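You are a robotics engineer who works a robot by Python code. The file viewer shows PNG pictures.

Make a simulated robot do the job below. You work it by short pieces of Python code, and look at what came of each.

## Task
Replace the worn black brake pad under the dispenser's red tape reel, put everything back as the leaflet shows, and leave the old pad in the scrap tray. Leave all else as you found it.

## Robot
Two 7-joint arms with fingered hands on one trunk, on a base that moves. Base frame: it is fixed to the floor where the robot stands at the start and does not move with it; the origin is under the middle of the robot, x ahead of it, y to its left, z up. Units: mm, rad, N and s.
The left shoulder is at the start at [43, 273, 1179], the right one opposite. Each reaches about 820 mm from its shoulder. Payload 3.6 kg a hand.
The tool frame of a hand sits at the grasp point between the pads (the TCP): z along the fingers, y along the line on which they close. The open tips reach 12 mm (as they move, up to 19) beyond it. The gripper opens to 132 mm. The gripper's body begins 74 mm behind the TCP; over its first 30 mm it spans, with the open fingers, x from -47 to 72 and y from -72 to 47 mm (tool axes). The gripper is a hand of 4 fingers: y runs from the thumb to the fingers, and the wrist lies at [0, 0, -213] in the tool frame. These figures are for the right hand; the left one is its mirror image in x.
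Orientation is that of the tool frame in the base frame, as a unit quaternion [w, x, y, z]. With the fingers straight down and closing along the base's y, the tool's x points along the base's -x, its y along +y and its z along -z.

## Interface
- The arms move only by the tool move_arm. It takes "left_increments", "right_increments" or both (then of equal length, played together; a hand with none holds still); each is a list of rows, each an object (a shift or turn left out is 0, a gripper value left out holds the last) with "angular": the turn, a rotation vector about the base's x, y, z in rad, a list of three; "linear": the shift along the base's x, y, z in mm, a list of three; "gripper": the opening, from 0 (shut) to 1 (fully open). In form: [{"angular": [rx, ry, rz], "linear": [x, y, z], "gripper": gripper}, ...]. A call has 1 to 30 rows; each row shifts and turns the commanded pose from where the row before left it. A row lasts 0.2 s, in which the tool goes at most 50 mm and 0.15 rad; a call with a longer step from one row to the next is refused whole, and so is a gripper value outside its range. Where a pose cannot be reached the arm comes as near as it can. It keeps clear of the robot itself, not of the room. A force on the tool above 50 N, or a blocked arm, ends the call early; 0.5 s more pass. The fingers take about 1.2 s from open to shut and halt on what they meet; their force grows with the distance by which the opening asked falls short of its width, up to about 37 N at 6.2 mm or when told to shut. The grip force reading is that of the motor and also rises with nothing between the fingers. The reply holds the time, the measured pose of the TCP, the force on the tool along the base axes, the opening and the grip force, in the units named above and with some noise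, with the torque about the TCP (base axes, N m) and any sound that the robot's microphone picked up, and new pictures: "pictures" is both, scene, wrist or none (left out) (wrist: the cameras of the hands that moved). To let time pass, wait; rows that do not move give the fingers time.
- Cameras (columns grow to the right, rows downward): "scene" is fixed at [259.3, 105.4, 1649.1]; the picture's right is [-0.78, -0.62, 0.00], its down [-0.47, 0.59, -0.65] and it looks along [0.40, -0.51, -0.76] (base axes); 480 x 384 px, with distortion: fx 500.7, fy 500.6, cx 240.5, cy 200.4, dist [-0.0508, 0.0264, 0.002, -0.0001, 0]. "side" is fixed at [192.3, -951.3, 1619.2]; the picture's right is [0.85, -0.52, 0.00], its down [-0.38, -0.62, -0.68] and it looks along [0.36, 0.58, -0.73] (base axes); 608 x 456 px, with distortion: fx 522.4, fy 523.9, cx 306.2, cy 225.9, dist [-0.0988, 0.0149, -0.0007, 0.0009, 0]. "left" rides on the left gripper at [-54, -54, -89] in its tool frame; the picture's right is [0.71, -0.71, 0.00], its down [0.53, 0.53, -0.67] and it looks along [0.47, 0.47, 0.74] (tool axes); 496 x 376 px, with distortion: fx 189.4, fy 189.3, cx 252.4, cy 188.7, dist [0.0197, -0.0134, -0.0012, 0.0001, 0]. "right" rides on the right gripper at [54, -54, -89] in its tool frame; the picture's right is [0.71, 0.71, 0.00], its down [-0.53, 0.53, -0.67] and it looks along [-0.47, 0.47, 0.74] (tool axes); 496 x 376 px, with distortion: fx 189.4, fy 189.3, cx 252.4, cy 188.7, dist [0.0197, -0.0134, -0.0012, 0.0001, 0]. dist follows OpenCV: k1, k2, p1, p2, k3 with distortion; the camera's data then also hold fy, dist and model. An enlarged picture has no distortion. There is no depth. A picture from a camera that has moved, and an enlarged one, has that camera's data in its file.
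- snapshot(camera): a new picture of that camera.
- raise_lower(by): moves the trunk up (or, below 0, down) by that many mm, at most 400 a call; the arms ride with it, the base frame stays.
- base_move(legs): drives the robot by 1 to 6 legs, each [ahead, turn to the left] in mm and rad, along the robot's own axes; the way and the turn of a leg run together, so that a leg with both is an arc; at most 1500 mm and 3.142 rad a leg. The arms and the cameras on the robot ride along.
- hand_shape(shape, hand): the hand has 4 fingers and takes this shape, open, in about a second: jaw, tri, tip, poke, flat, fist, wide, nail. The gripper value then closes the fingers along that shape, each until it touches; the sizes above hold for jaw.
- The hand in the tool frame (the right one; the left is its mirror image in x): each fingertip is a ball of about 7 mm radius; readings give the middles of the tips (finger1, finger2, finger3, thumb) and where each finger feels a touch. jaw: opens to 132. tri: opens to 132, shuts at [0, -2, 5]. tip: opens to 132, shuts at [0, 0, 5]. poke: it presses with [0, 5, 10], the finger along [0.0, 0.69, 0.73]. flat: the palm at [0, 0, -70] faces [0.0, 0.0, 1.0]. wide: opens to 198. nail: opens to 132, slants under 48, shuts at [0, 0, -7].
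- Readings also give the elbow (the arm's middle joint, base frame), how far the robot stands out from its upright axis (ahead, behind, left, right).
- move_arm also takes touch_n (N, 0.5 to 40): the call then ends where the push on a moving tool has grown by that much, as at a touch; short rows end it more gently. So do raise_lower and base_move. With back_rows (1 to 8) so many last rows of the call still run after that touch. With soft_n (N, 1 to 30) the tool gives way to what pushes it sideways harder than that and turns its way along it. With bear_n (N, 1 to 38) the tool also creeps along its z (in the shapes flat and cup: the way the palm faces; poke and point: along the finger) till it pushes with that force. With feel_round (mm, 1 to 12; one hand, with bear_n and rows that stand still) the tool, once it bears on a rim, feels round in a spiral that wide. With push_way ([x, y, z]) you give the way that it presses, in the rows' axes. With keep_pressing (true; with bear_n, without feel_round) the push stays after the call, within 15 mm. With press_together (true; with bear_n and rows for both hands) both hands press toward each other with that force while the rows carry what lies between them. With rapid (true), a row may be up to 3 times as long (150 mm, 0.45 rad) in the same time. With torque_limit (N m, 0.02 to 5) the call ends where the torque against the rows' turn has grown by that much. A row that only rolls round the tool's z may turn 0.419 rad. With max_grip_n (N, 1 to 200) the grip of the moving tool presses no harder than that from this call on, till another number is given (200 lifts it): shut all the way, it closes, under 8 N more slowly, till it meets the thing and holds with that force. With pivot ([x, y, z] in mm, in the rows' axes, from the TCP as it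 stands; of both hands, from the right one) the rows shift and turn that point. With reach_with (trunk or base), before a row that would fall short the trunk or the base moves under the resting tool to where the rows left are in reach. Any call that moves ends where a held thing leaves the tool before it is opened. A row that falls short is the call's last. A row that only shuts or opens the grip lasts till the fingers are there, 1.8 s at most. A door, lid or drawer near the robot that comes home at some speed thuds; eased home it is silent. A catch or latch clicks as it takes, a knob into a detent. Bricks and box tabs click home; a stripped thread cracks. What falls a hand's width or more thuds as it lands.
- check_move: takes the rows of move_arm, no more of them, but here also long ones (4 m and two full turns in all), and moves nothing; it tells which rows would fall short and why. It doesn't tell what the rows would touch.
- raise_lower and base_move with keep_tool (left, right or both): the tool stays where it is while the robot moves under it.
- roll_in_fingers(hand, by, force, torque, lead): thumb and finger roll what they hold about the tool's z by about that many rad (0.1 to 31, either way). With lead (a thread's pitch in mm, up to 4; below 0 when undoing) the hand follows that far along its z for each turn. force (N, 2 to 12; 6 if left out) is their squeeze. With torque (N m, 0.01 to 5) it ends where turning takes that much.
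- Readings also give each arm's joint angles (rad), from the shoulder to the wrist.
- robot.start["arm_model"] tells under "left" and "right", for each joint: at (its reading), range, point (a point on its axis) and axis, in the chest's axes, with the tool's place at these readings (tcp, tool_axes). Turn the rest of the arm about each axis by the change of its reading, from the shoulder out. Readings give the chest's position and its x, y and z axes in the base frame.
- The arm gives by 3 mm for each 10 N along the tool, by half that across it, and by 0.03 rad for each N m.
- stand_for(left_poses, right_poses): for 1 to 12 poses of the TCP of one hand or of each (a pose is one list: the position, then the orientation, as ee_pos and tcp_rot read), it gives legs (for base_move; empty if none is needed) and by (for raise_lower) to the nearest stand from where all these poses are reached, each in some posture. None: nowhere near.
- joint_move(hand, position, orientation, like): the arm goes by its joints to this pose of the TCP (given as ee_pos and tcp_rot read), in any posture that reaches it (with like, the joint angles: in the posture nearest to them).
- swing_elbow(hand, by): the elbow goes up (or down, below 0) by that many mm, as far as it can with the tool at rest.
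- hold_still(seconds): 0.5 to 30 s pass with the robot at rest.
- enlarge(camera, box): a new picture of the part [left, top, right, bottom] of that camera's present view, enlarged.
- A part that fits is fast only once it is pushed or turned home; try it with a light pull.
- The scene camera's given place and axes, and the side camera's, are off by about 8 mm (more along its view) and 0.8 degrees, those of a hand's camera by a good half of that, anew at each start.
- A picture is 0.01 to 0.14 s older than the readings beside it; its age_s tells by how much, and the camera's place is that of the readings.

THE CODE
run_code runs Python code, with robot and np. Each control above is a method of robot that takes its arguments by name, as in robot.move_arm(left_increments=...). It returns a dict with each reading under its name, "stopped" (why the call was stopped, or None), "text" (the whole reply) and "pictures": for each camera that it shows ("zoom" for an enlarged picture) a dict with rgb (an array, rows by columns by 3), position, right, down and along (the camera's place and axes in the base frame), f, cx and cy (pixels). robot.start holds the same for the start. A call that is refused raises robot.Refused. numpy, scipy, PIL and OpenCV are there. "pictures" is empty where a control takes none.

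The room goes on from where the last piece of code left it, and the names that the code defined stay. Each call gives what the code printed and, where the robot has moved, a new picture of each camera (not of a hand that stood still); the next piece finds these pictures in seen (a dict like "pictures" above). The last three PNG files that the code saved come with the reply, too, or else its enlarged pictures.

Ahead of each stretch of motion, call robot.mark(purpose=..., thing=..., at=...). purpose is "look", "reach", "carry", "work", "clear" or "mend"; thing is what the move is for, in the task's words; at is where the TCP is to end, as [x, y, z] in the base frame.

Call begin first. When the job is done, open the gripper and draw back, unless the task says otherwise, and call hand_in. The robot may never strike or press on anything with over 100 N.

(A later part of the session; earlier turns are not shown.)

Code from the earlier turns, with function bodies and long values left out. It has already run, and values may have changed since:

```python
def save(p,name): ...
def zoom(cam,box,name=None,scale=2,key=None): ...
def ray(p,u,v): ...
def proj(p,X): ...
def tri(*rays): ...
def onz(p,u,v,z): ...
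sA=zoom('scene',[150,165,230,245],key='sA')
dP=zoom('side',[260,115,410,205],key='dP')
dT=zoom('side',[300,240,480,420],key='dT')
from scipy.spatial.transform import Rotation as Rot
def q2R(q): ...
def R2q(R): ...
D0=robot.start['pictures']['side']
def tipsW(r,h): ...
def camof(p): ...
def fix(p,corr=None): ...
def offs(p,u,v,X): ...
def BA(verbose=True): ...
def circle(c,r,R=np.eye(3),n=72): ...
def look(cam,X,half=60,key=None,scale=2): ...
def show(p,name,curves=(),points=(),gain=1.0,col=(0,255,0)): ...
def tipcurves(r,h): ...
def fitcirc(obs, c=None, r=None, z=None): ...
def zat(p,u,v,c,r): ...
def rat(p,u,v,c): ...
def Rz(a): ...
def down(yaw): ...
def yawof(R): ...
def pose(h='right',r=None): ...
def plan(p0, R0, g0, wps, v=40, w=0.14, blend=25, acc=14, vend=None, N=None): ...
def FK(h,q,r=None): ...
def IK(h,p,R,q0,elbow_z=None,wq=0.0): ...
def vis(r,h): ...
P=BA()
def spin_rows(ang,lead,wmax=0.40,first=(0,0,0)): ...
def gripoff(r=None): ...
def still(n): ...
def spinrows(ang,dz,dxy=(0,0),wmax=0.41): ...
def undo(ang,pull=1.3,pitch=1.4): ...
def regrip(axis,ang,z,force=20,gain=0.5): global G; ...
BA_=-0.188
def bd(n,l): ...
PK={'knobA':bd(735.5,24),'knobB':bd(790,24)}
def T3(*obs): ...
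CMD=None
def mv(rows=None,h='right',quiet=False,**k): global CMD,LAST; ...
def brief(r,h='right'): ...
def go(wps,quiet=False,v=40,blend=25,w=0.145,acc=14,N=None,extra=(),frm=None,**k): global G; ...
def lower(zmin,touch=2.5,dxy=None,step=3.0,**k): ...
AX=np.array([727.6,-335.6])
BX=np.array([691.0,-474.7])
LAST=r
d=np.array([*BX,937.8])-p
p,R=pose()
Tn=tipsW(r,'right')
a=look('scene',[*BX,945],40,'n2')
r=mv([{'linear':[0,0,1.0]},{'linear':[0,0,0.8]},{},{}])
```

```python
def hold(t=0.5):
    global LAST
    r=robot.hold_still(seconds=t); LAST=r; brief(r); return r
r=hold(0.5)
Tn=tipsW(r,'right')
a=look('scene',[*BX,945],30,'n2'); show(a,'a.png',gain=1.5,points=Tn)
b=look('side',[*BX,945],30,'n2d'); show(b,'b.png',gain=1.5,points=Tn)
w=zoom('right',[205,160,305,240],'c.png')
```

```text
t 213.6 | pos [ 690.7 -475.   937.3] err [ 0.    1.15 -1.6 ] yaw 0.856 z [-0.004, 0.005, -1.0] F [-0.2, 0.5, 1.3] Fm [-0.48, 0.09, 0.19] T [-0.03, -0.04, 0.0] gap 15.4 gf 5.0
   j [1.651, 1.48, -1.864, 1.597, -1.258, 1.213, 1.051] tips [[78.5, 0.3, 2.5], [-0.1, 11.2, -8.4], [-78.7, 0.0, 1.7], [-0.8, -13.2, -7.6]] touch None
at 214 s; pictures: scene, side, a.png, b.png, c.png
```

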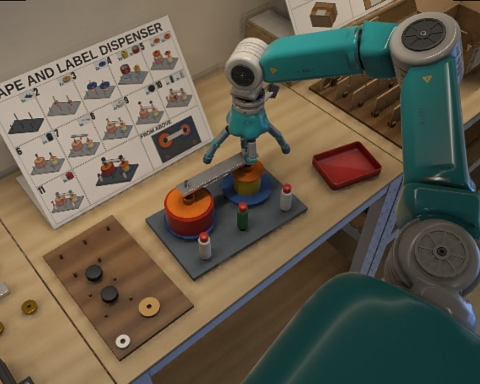

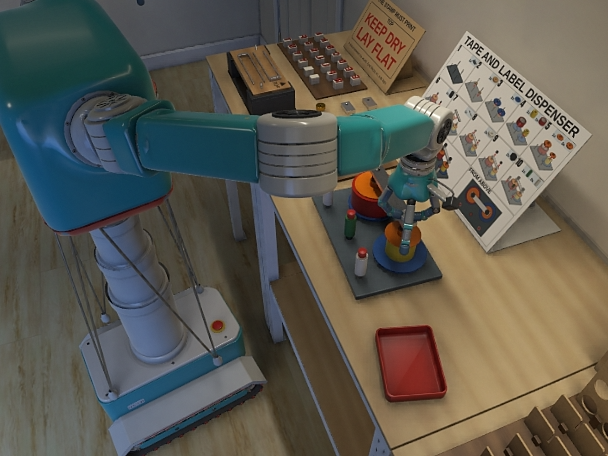

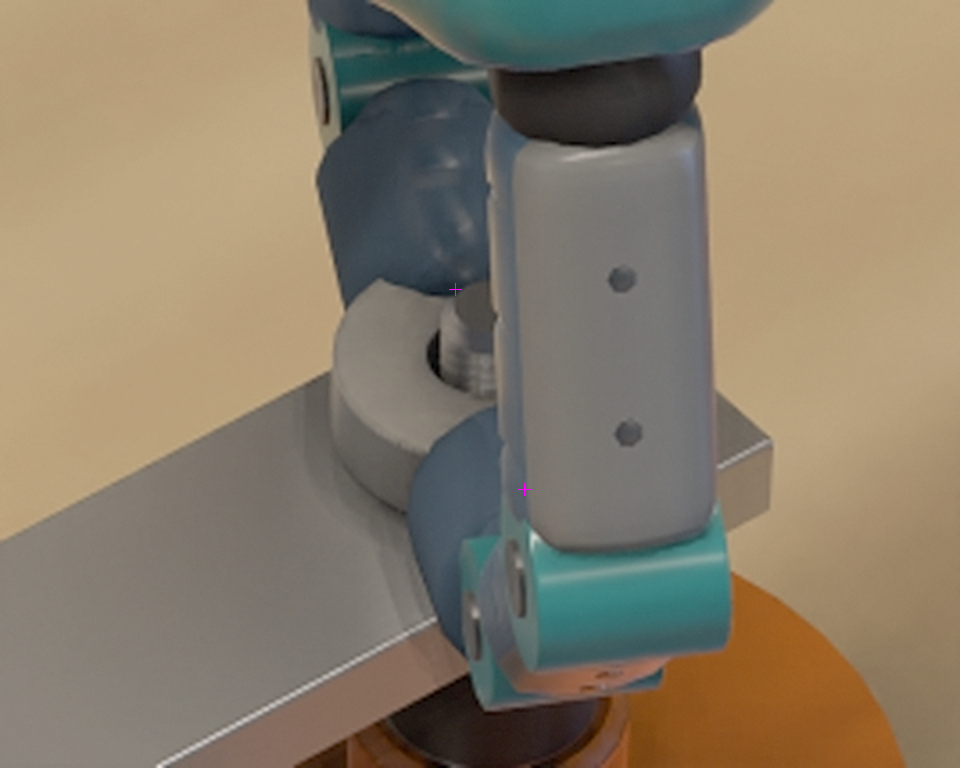

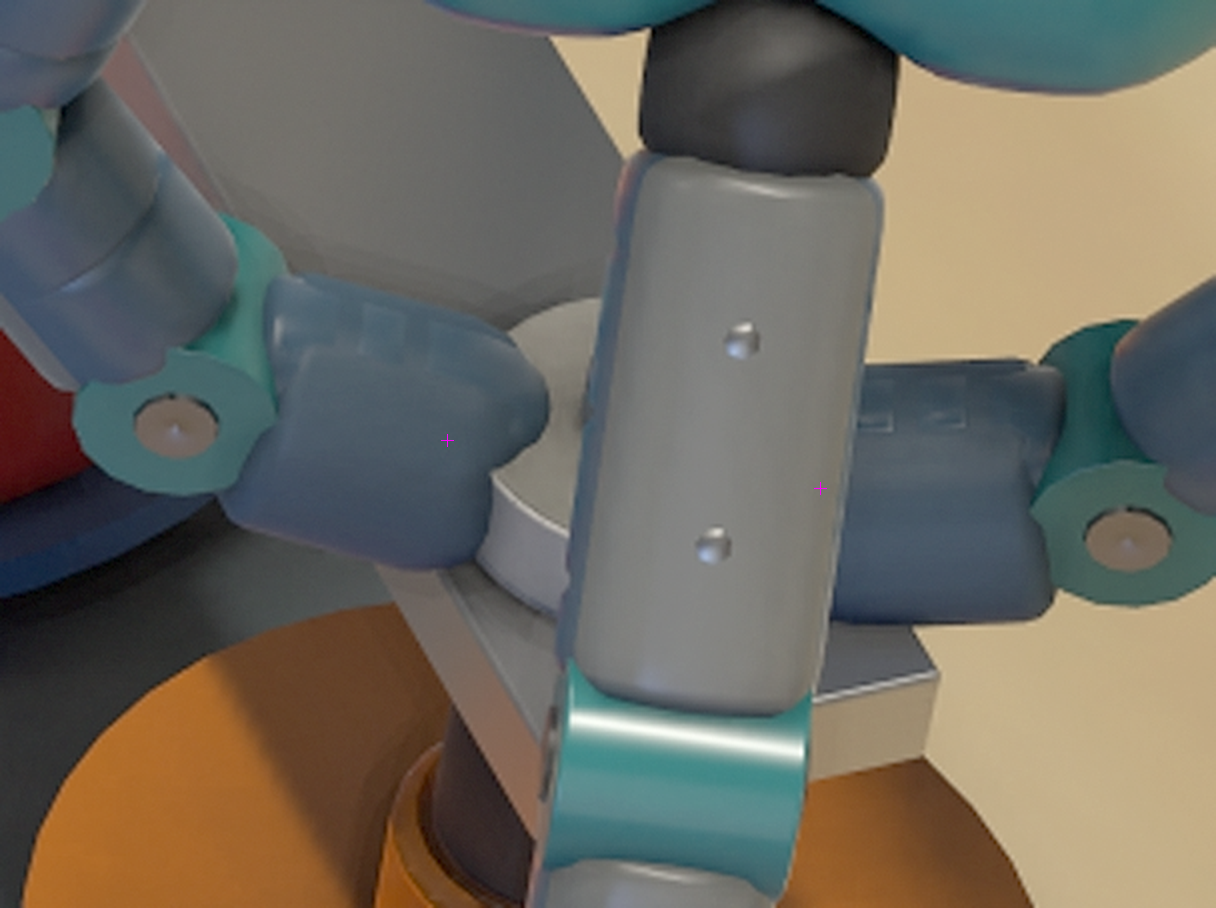

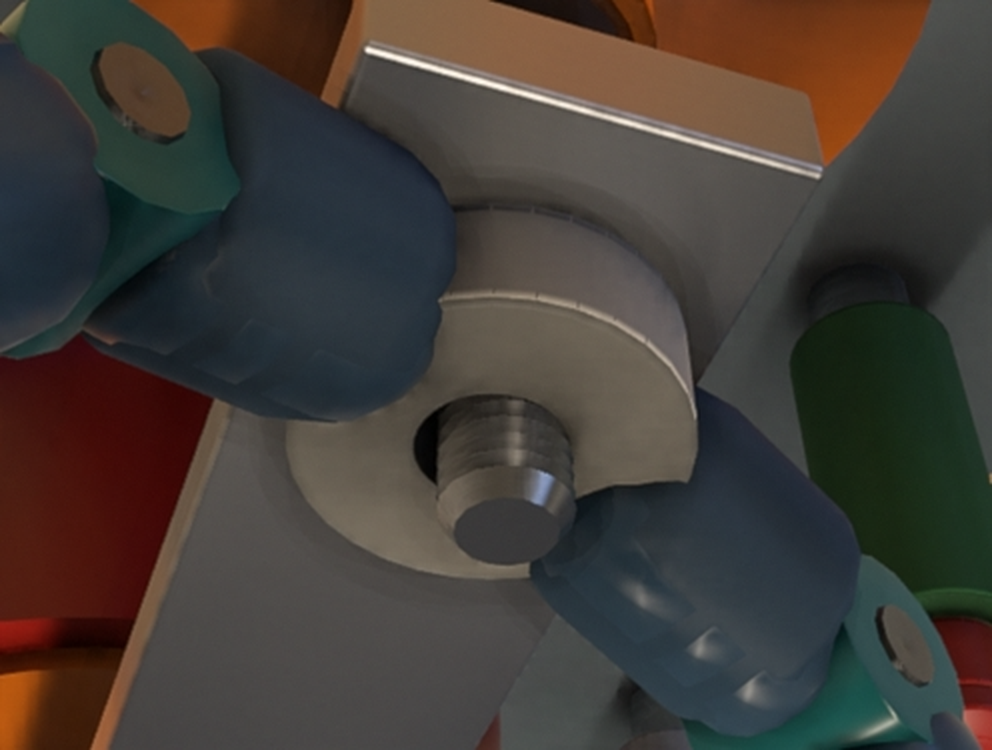

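```python
print(r['text'])
r=mv([{'linear':[0,0,d]} for d in [2,2.5,2.5]]+still(2))
Tn=tipsW(r,'right')
b=look('side',[*BX,945],30,'n2d'); show(b,'b.png',gain=1.5,points=Tn)
w=zoom('right',[205,160,305,240],'c.png')
```

```text
clock: 213.6
left_ee_pos: [516.1, 329.3, 1131.5]
left_tcp_rot: [-0.002, -0.432, 0.902, -0.002]
left_force: [-0.4, 0.1, -0.2]
left_mean force: [0.16, -0.31, -0.01]
left_torque: [-0.03, 0.01, -0.04]
left_finger_gap: 132.0
left_grip_force: 0.1
left_shape: jaw
left_fingertips: [[-73.2, -0.5, 5.1], [-0.1, 72.6, 4.8], [73.3, -0.2, 5.0], [-0.3, -73.7, 5.2]]
left_joint angles: [2.162, 1.726, -1.588, 2.278, -0.962, 1.669, 0.298]
left_elbow: [335.2, 550.3, 1303.3]
right_ee_pos: [690.7, -475.0, 937.3]
right_tcp_rot: [-0.001, -0.415, 0.91, 0.003]
right_force: [-0.2, 0.5, 1.3]
right_mean force: [-0.48, 0.09, 0.19]
right_torque: [-0.03, -0.04, 0.0]
right_finger_gap: 15.4
right_grip_force: 5.0
right_shape: nail
right_fingertips: [[78.5, 0.3, 2.5], [-0.1, 11.2, -8.4], [-78.7, 0.0, 1.7], [-0.8, -13.2, -7.6]]
right_joint angles: [1.651, 1.48, -1.864, 1.597, -1.258, 1.213, 1.051]
right_elbow: [421.6, -541.9, 1243.2]
trunk travel left (down, up): [-420.0, 255.0]
robot x, y, heading: [229.3, -3.7, 0.004]
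stands out: [524.0, 260.0, 625.0, 613.0]
chest position: [235.1, -0.7, 1143.6]
chest axes: [[0.9995, 0.0036, -0.0308], [-0.0036, 1.0, -0.0001], [0.0308, 0.0002, 0.9995]]
t 214.8 | pos [ 691.5 -474.   945.1] err [ 0.8   2.15 -0.8 ] yaw 0.856 z [-0.004, 0.005, -1.0] F [-0.7, 0.8, 0.0] Fm [-0.32, 0.62, -0.42] T [0.02, 0.0, 0.01] gap 14.9 gf 5.3
   j [1.663, 1.487, -1.857, 1.597, -1.255, 1.234, 1.047] tips [[78.5, 0.3, 2.5], [-0.1, 11.2, -8.4], [-78.7, 0.0, 1.7], [-0.8, -13.2, -7.6]] touch [None, [-0.2, 11.6, -7.3], None, [-0.3, -10.7, -7.7]]
at 215 s; pictures: scene, right, side, b.png, c.png
```

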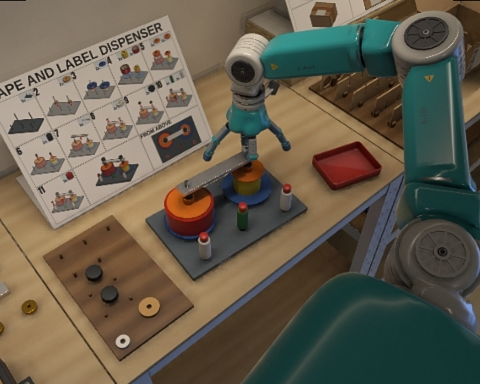

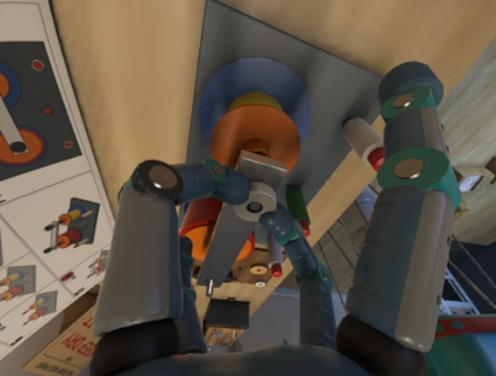

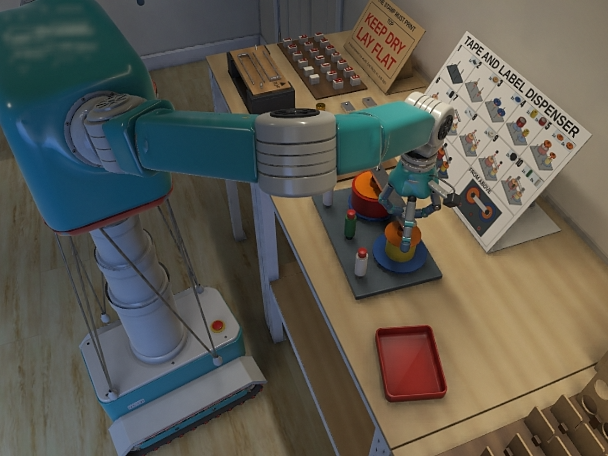

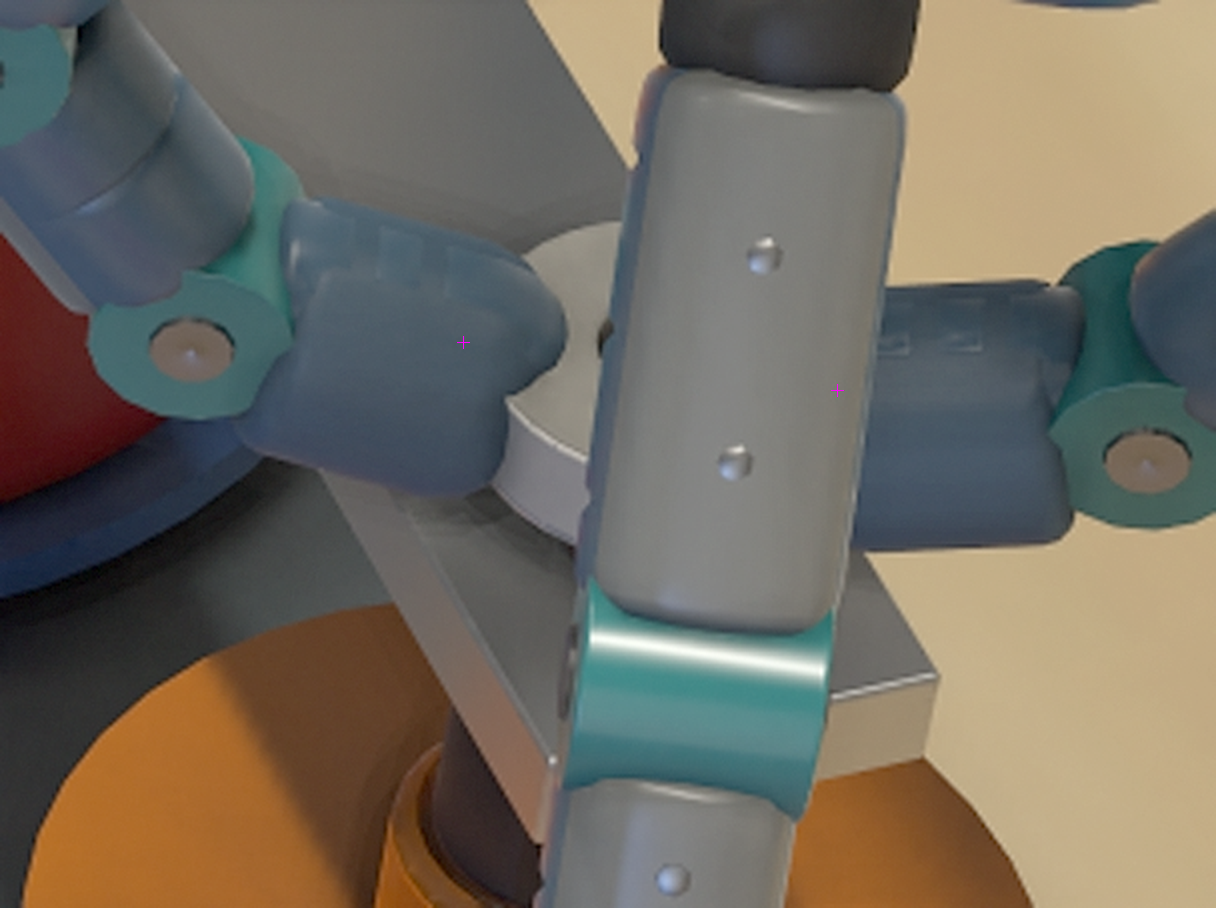

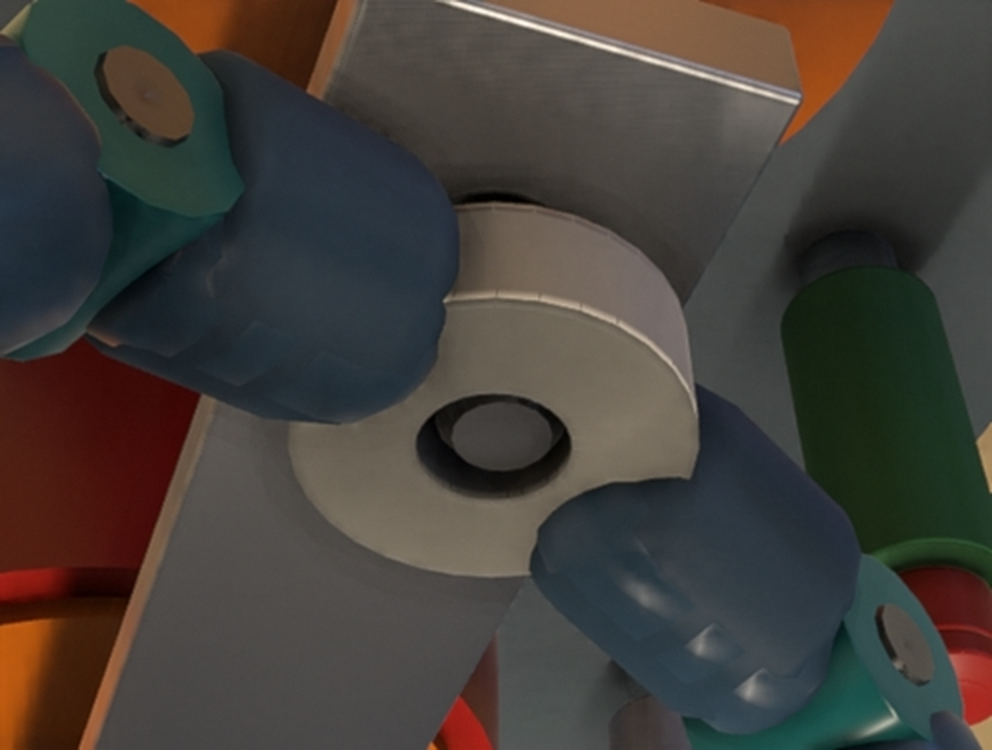

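```python
t=bd(679,58); YB=0.336
robot.mark(purpose='carry',thing='second steel washer, to the parts board',at=[*map(float,t),828])
r=mv([{'linear':[0,0,d]} for d in [4,5,6]],quiet=True)
p,R=CMD
r=go([([p[0],p[1],992],None),([t[0],t[1]-25,985],down(YB)),([*t,845],None)],blend=[15,70],v=38)
r=lower(826,touch=4.0)
c_=[*t,835]
b=look('side',c_,40); show(b,'b.png',gain=1.5)
w=zoom('right',[190,140,320,250],'c.png')
```

```text
t 219.8 | pos [677.9 -68.5 843.1] err [ 0.02  1.42 -1.9 ] yaw 0.334 z [0.003, 0.005, -1.0] F [-0.4, -0.1, -0.3] Fm None T [0.03, -0.02, 0.02] gap 12.9 gf 5.5
   j [1.726, 0.511, -1.876, 1.578, -1.365, 0.998, 2.546] tips [[78.5, 0.3, 2.5], [-0.1, 11.2, -8.4], [-80.1, 0.5, 0.1], [0.7, -12.7, -7.7]] touch [None, [0.9, 10.1, -7.6], None, [-0.5, -11.7, -7.0]]
t 221.3 | pos [678.  -68.9 826.6] err [ 0.12  1.02 -1.3 ] yaw 0.334 z [0.003, 0.005, -1.0] F [0.2, 0.2, 2.9] Fm None T [-0.08, 0.08, -0.01] gap 12.9 gf 5.1
   j [1.7, 0.492, -1.888, 1.557, -1.386, 0.979, 2.546] tips [[80.3, 0.2, 1.6], [-0.1, 11.2, -8.4], [-80.1, 0.5, 0.1], [0.7, -12.7, -7.7]] touch [[80.3, -0.1, 7.0], [-0.7, 10.7, -7.3], None, [0.2, -11.7, -5.5]]
at 221 s; pictures: scene, right, side, b.png, c.png
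```

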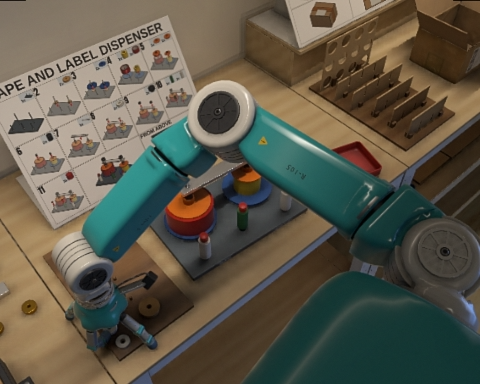

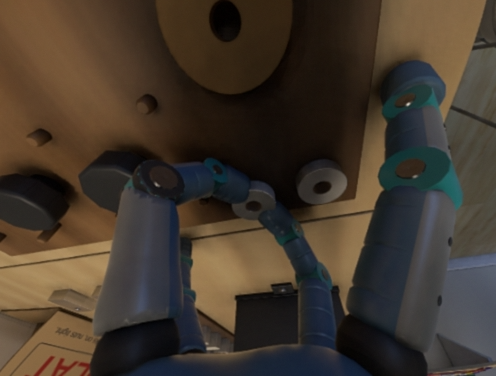

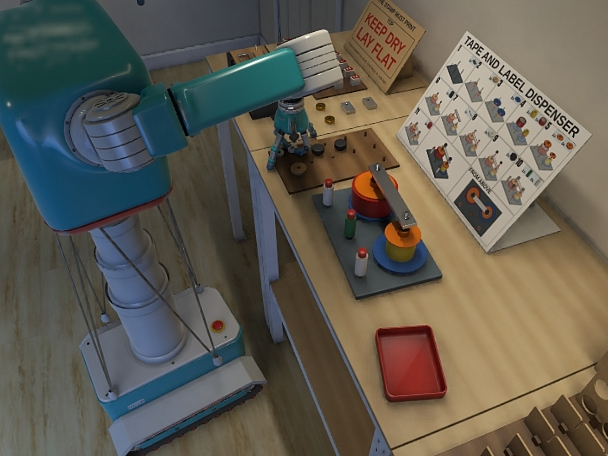

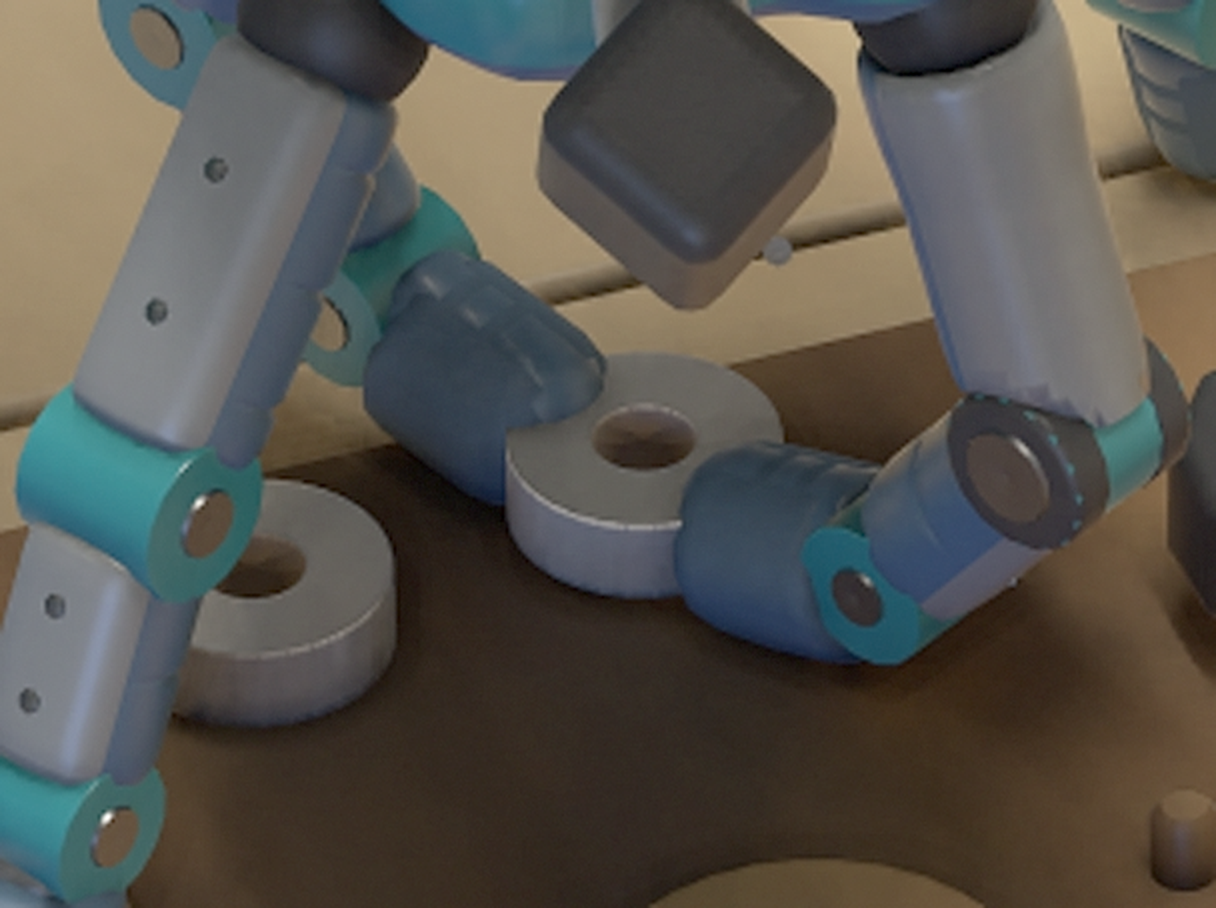

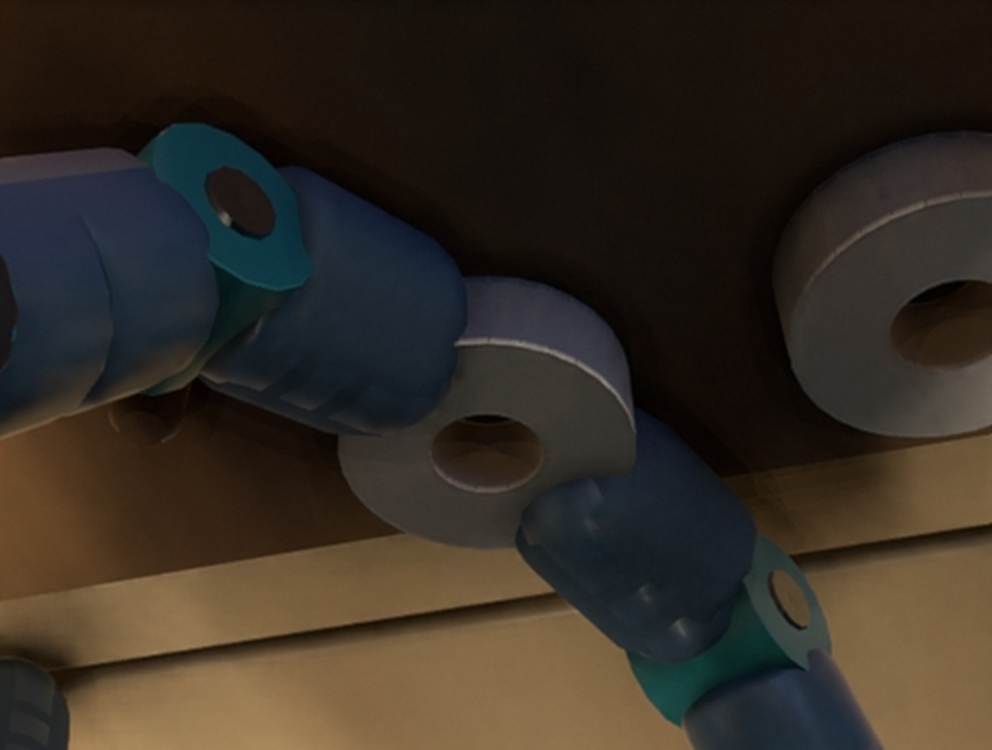

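```python
p,R=pose(); PK['washB_tcp']=p.copy()
robot.mark(purpose='clear',thing='second steel washer on the parts board',at=[float(p[0]),float(p[1]),870])
r=mv([{'gripper':34/132},{}]); G=34/132
MID=(AX+BX)/2; bang=np.arctan2(*(AX-BX)[::-1]); print('bar direction',bang)
YBAR=bang-np.pi/2+np.pi/4; print(YBAR)
robot.mark(purpose='reach',thing='steel bar',at=[*map(float,MID),942])
r=go([([p[0],p[1],870],None),([p[0]+5,p[1]-40,1000],None),([*MID,1000],down(YBAR))],blend=[10,60])
r=robot.hand_shape(shape='jaw',hand='right'); LAST=r; G=1.0; brief(r)
b=look('scene',[*bd(680,40),835],70,'wB'); show(b,'b.png',gain=1.3,points=[[*PK['washB_tcp'][:2],835.5],[*PK['washA_tcp'][:2],835.5]])
```

```text
t 223.0 | pos [677.7 -69.3 826.7] err [-0.18  0.62 -1.2 ] yaw 0.334 z [0.005, 0.005, -1.0] F [-0.3, -0.2, 1.8] Fm [0.12, -0.06, 2.09] T [0.0, -0.05, 0.02] gap 35.1 gf 4.7
   j [1.7, 0.494, -1.89, 1.559, -1.386, 0.979, 2.55] tips [[96.1, 0.0, -9.1], [0.2, 23.0, -7.0], [-96.1, 0.9, -10.0], [0.1, -26.5, -7.2]] touch [None, [1.1, 19.1, 0.7], None, [0.0, -26.3, -0.2]]
bar direction 1.3135079987801608
0.5281098353827125
t 223.7 | pos [677.  -69.3 827.9] err [0. 0. 0.] yaw 0.336 z [0.003, 0.005, -1.0] F [-0.8, -0.8, 2.9] Fm None T [-0.04, 0.02, -0.02] gap 33.4 gf 0.0
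   j [1.698, 0.494, -1.888, 1.56, -1.388, 0.979, 2.55] tips [[96.9, 0.0, -9.7], [0.2, 23.0, -7.0], [-94.6, -0.1, -8.7], [-0.1, -23.0, -6.7]] touch [None, [0.3, 20.7, -0.2], None, [-0.3, -21.8, -0.8]]
   STOP stopped in row 2 (right hand): the held thing left the tool; the commanded pose is now the measured one
t 224.6 | pos [677.5 -60.8 842. ] err [ 0.5  8.5 14.1] yaw 0.336 z [0.021, -0.005, -1.0] F [-4.4, 11.4, 31.2] Fm None T [-1.23, -0.32, -0.02] gap 125.5 gf 0.0
   j [1.73, 0.485, -1.878, 1.564, -1.381, 1.0, 2.567] tips [[74.0, 0.1, 4.5], [0.7, 68.8, 7.2], [-74.2, -0.2, 5.0], [-0.3, -43.1, 8.7]] touch [None, None, None, [3.2, -45.2, 15.3]]
at 225 s; pictures: scene, right, side, b.png
```

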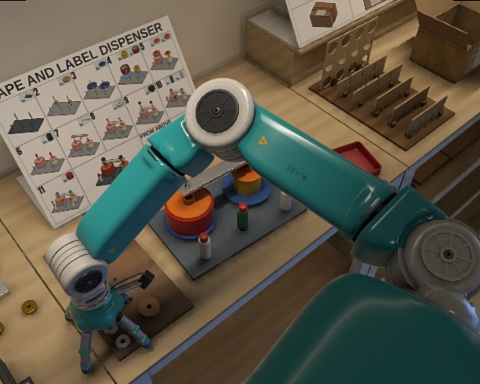

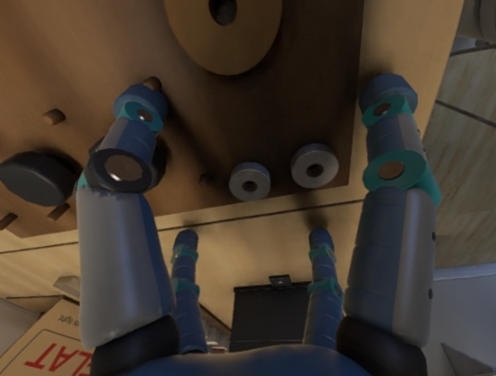

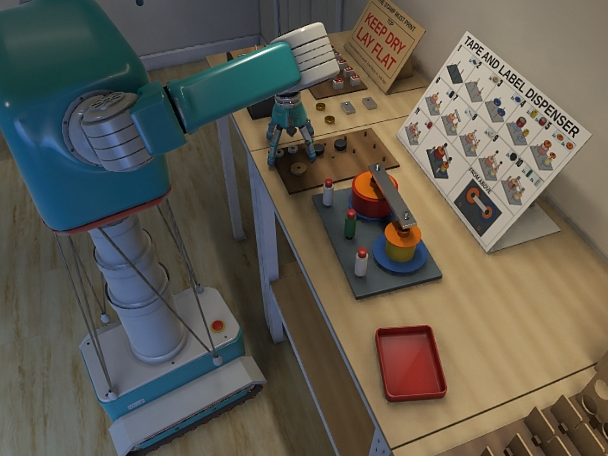

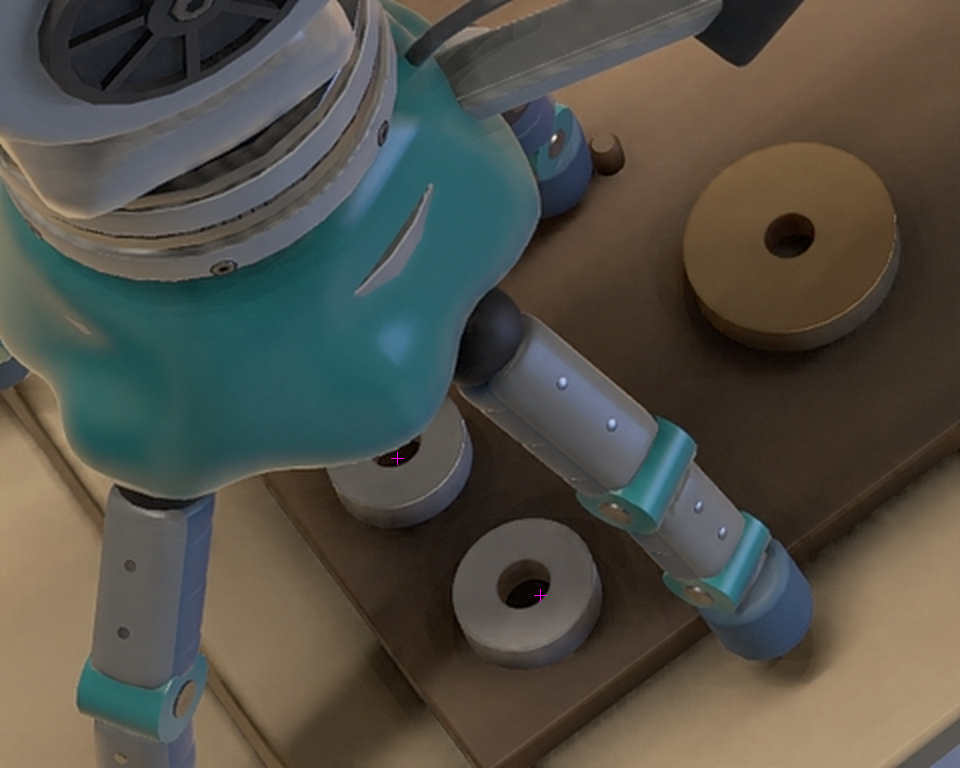

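```python
robot.mark(purpose='mend',thing='thumb pressing on the parts board',at=[677,-69,900])
r=mv([{'linear':[0,0,d]} for d in [8,12,16,18]]); assert not r['stopped']
robot.mark(purpose='reach',thing='steel bar',at=[*map(float,MID),942])
p,R=CMD
r=go([([p[0]+5,p[1]-30,1000],None,None),([*MID,1000],down(YBAR),62/132),([*MID,955],None,56/132,20)],blend=[50,25]); assert not r['stopped']
b=look('scene',[*bd(700,20),835],80,'wB'); show(b,'b.png',gain=1.3,points=[[*PK['washB_tcp'][:2],835.5],[*PK['washA_tcp'][:2],835.5],P['pad'],P['peg_s2'],PK['knobA_at'],PK['knobB_at'],P['board_c3']])
a=look('scene',[*MID,940],90,'bar0'); show(a,'a.png',gain=1.3,points=tipsW(r,'right'))
```

```text
t 226.1 | pos [678.3 -68.3 881.6] err [ 1.3  1.  -0.3] yaw 0.336 z [0.003, 0.005, -1.0] F [-0.4, 0.7, -0.7] Fm None T [0.04, 0.02, 0.01] gap 131.7 gf 0.0
   j [1.787, 0.562, -1.833, 1.623, -1.318, 1.056, 2.539] tips [[71.8, -0.1, 4.7], [0.6, 71.7, 4.1], [-72.5, 0.1, 5.3], [0.1, -73.4, 5.7]] touch None
t 229.5 | pos [ 711.6 -402.4  953.5] err [ 2.3   2.75 -1.5 ] yaw 0.528 z [-0.001, 0.004, -1.0] F [0.3, -0.4, 0.0] Fm None T [-0.01, 0.01, -0.01] gap 54.5 gf 0.1
   j [1.717, 1.351, -1.854, 1.634, -1.255, 1.23, 1.555] tips [[29.7, 0.2, 4.1], [-0.3, 31.2, 4.0], [-31.0, 0.2, 4.3], [-0.3, -33.0, 4.2]] touch None
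at 229 s; pictures: scene, right, side, b.png, a.png
```

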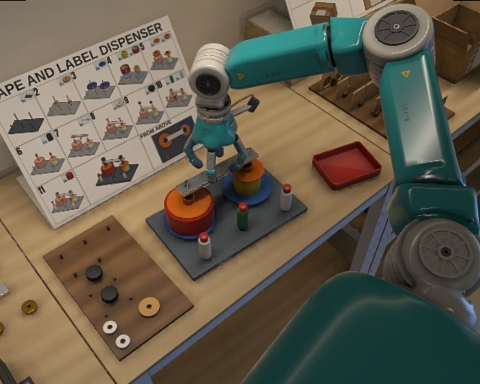

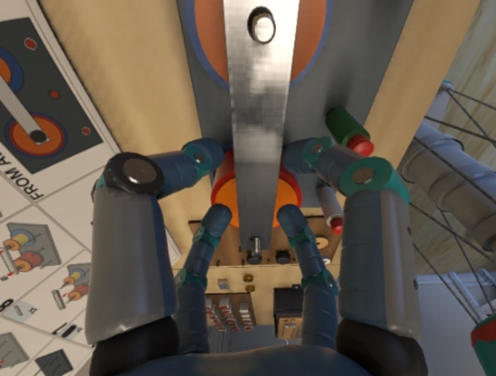

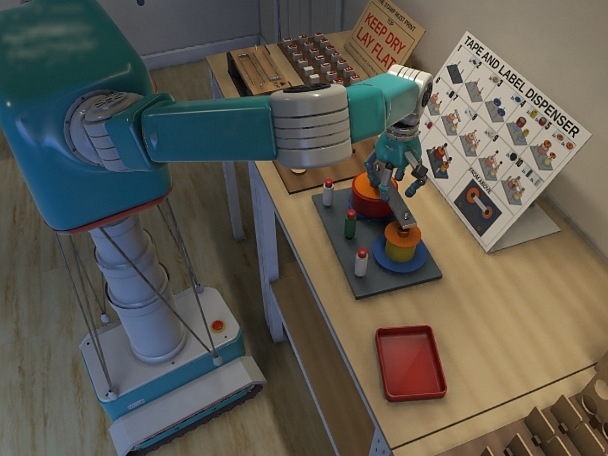

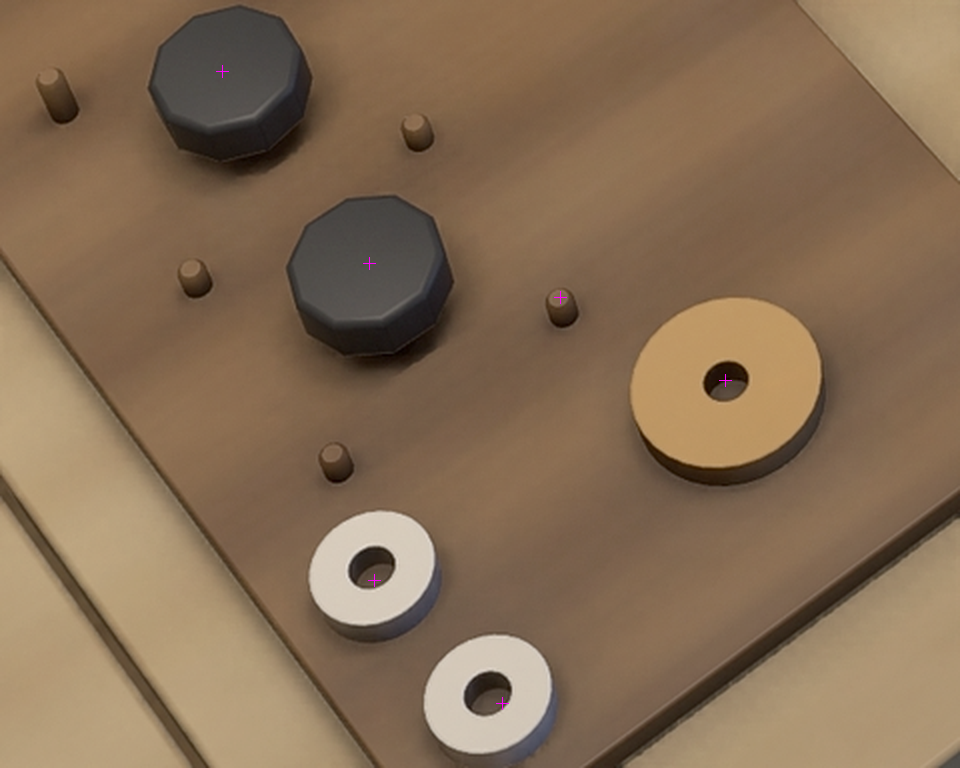

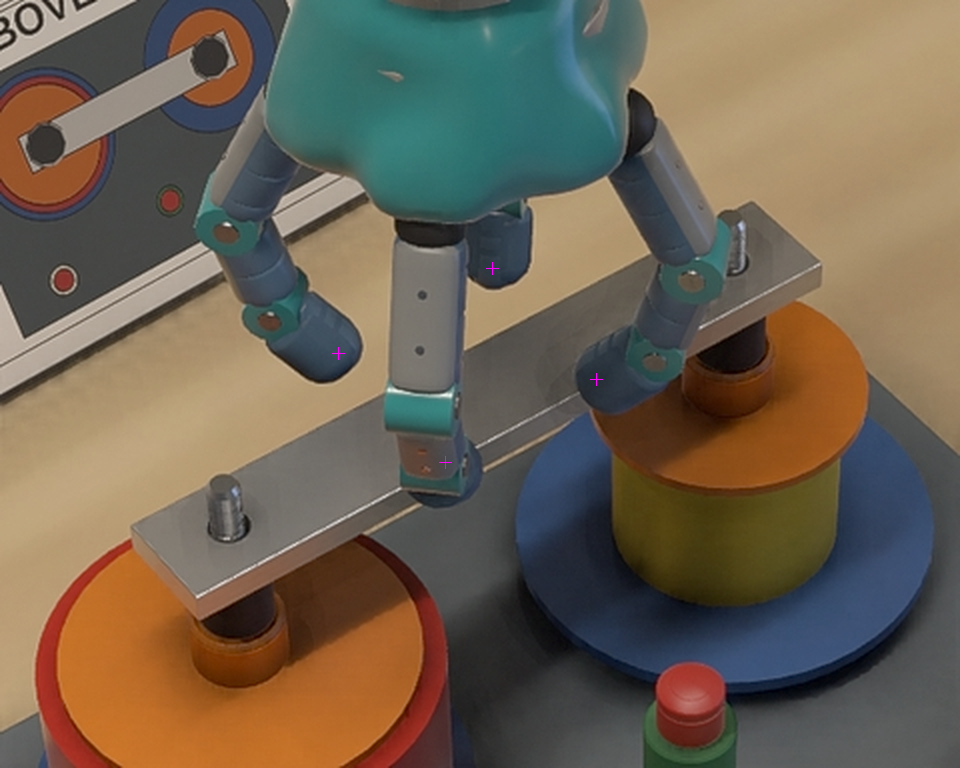

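```python
def nl(X): X=np.array(X); return np.array([X[0]*np.cos(BA_)+X[1]*np.sin(BA_),-X[0]*np.sin(BA_)+X[1]*np.cos(BA_)])
def OZ(p,u,v,z): return onz(fix(p),u,v,z)
ZT=820.0
for n,(u,v) in {'edge1':(250,152),'edge2':(385,447),'boxFL':(247,117),'boxFR':(296,108),'nut':(330,122),'leafBR':(488,252),'leafBL':(397,137)}.items(): print(n,nl(OZ(D0,u,v,ZT)))
for n,(u,v) in {'t1':(535,438),'t2':(803,424),'t3':(890,760),'t4':(590,785)}.items(): print(n,nl(OZ(dT,u,v,842)),OZ(dT,u,v,842))
for n,a in {'plateFR':(dT,431,282),'plateBR':(dT,860,175),'plateBL':(sA,53,516),'plateFL':(dP,419,744)}.items(): print(n,nl(OZ(*a,832.9)))
print('A',nl(AX),'B',nl(BX),[ (k,nl(P[k])) for k in ['capW1','capG','capW2','pad','board_c1','board_c2','board_c3']])
sT=zoom('scene',[295,125,400,205],'a.png',key='sT')
zoom('side',[215,40,345,175],'b.png')
```

```text
edge1 [583.    99.45]
edge2 [ 578.12 -670.82]
boxFL [616.5  247.74]
boxFR [753.94 241.6 ]
nut [816.55 148.12]
leafBR [ 952.21 -386.05]
leafBL [953.42  28.06]
t1 [ 650.01 -482.78] [ 548.33 -595.75  842.  ]
t2 [ 742.12 -510.6 ] [ 633.61 -640.3   842.  ]
t3 [ 705.04 -631.96] [ 574.51 -752.59  842.  ]
t4 [ 610.52 -606.12] [ 486.48 -709.55  842.  ]
plateFR [ 646.2  -402.08]
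plateBR [ 824.38 -413.33]
plateBL [ 844.82 -126.62]
plateFL [ 666.02 -114.88]
A [ 777.5 -193.7] B [ 767.54 -337.19] [('capW1', array([ 686.14, -159.47])), ('capG', array([ 693.45, -260.27])), ('capW2', array([ 672.79, -358.68])), ('pad', array([669.93, -16.76])), ('board_c1', array([902.77,  77.96])), ('board_c2', array([903.15, -81.05])), ('board_c3', array([623.78,  76.31]))]
at 229 s; pictures: a.png, b.png
```

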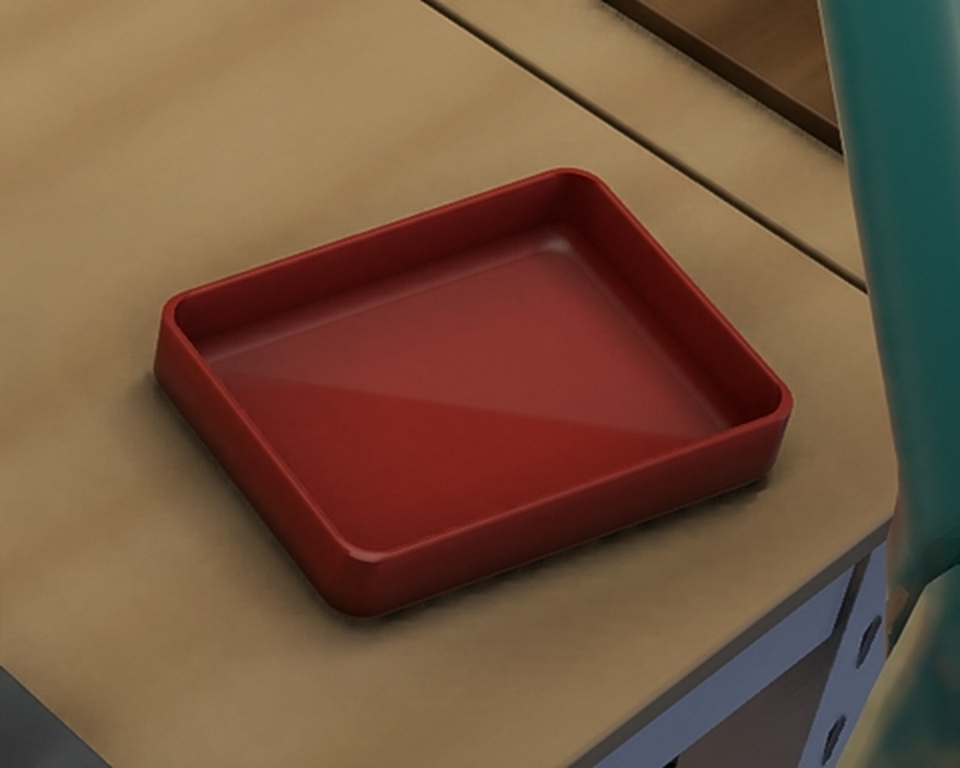

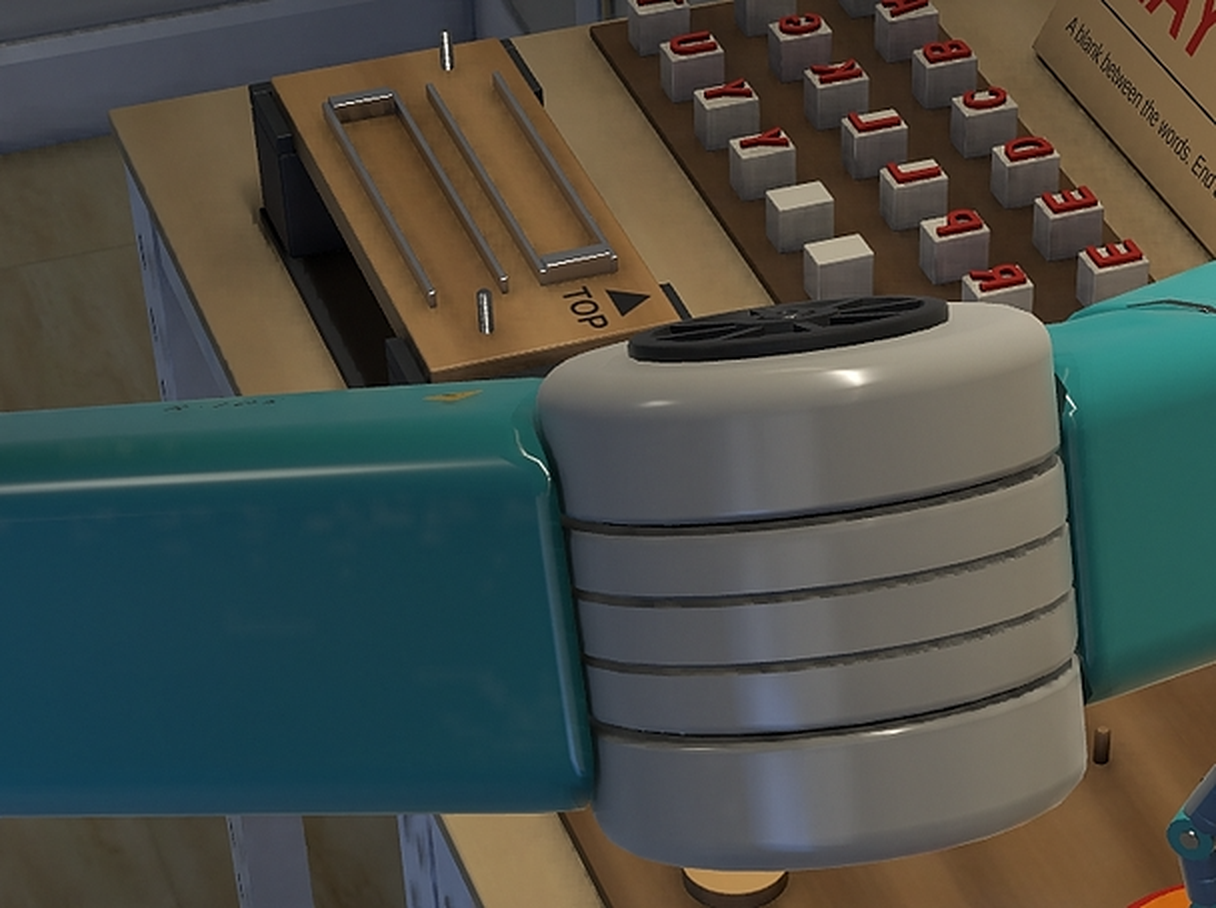

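```python
NERR=1
def mv(rows=None,h='right',quiet=False,learn=True,**k):
    # keeps an estimate of the commanded pose; each free move adds one noisy reading of it
    global LAST,CMD,NERR
    r=robot.move_arm(**{h+'_increments':rows},**k); LAST=r
    if h=='right':
        if r['stopped'] or CMD is None or any(x in k for x in ['bear_n','soft_n']): CMD=list(pose()); NERR=1
        else:
            p,R=CMD; piv=R.T@np.array(k.get('pivot',[0,0,0]),float); L=0
            for row in rows:
                c=p+R@piv+np.array(row.get('linear',[0,0,0])); R=Rot.from_rotvec(row.get('angular',[0,0,0])).as_matrix()@R; p=c-R@piv; L+=np.linalg.norm(row.get('linear',[0,0,0]))
            if learn and L>0.5 and np.linalg.norm(r['right_force'])<2.5:
                NERR=min(NERR+1,6); pm,Rm=pose(); p=p+(pm-p)/NERR
                R=Rot.from_rotvec(Rot.from_matrix(Rm@R.T).as_rotvec()/NERR).as_matrix()@R
            CMD=[p,R]
    if not quiet: brief(r,h)
    return r
def ok(r):
    assert not r['stopped'], r['stopped']
    return r
CMD[0]=CMD[0]+np.array([1.8,1.9,-0.9]); NERR=3
r=ok(go([([*MID,950],None,66/132),([*MID,940.8],down(YBAR),66/132)],v=8,touch_n=4))
r=mv([{'gripper':0.0},{},{}],max_grip_n=20); G=0.0
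a=look('scene',[*MID,940],50,'bar0'); show(a,'a.png',gain=1.3,points=tipsW(r,'right'))
```

```text
t 230.5 | pos [ 708.7 -404.3  939.9] err [-0.45  0.64 -0.67] yaw 0.528 z [-0.001, 0.004, -1.0] F [0.6, 0.1, 0.2] Fm None T [0.01, -0.02, 0.02] gap 66.3 gf 0.0
   j [1.691, 1.349, -1.859, 1.644, -1.271, 1.201, 1.562] tips [[39.2, 0.0, 4.2], [-0.5, 40.0, 4.8], [-40.0, 0.2, 5.4], [0.2, -40.5, 5.4]] touch None
t 232.9 | pos [ 709.2 -404.4  940.3] err [ 0.05  0.54 -0.27] yaw 0.528 z [-0.002, 0.001, -1.0] F [-0.9, 0.7, 0.2] Fm [0.06, 0.07, 0.03] T [-0.02, -0.01, 0.01] gap 40.5 gf 20.3
   j [1.691, 1.347, -1.857, 1.641, -1.269, 1.203, 1.56] tips [[24.5, -0.1, 3.9], [0.4, 25.0, 4.4], [-24.3, 0.1, 3.7], [-0.2, -23.9, 4.3]] touch [[22.5, -1.3, 3.7], [-2.0, 21.4, 4.4], [-22.4, 3.3, 4.1], [1.6, -22.6, 3.8]]
at 233 s; pictures: scene, right, side, a.png
```

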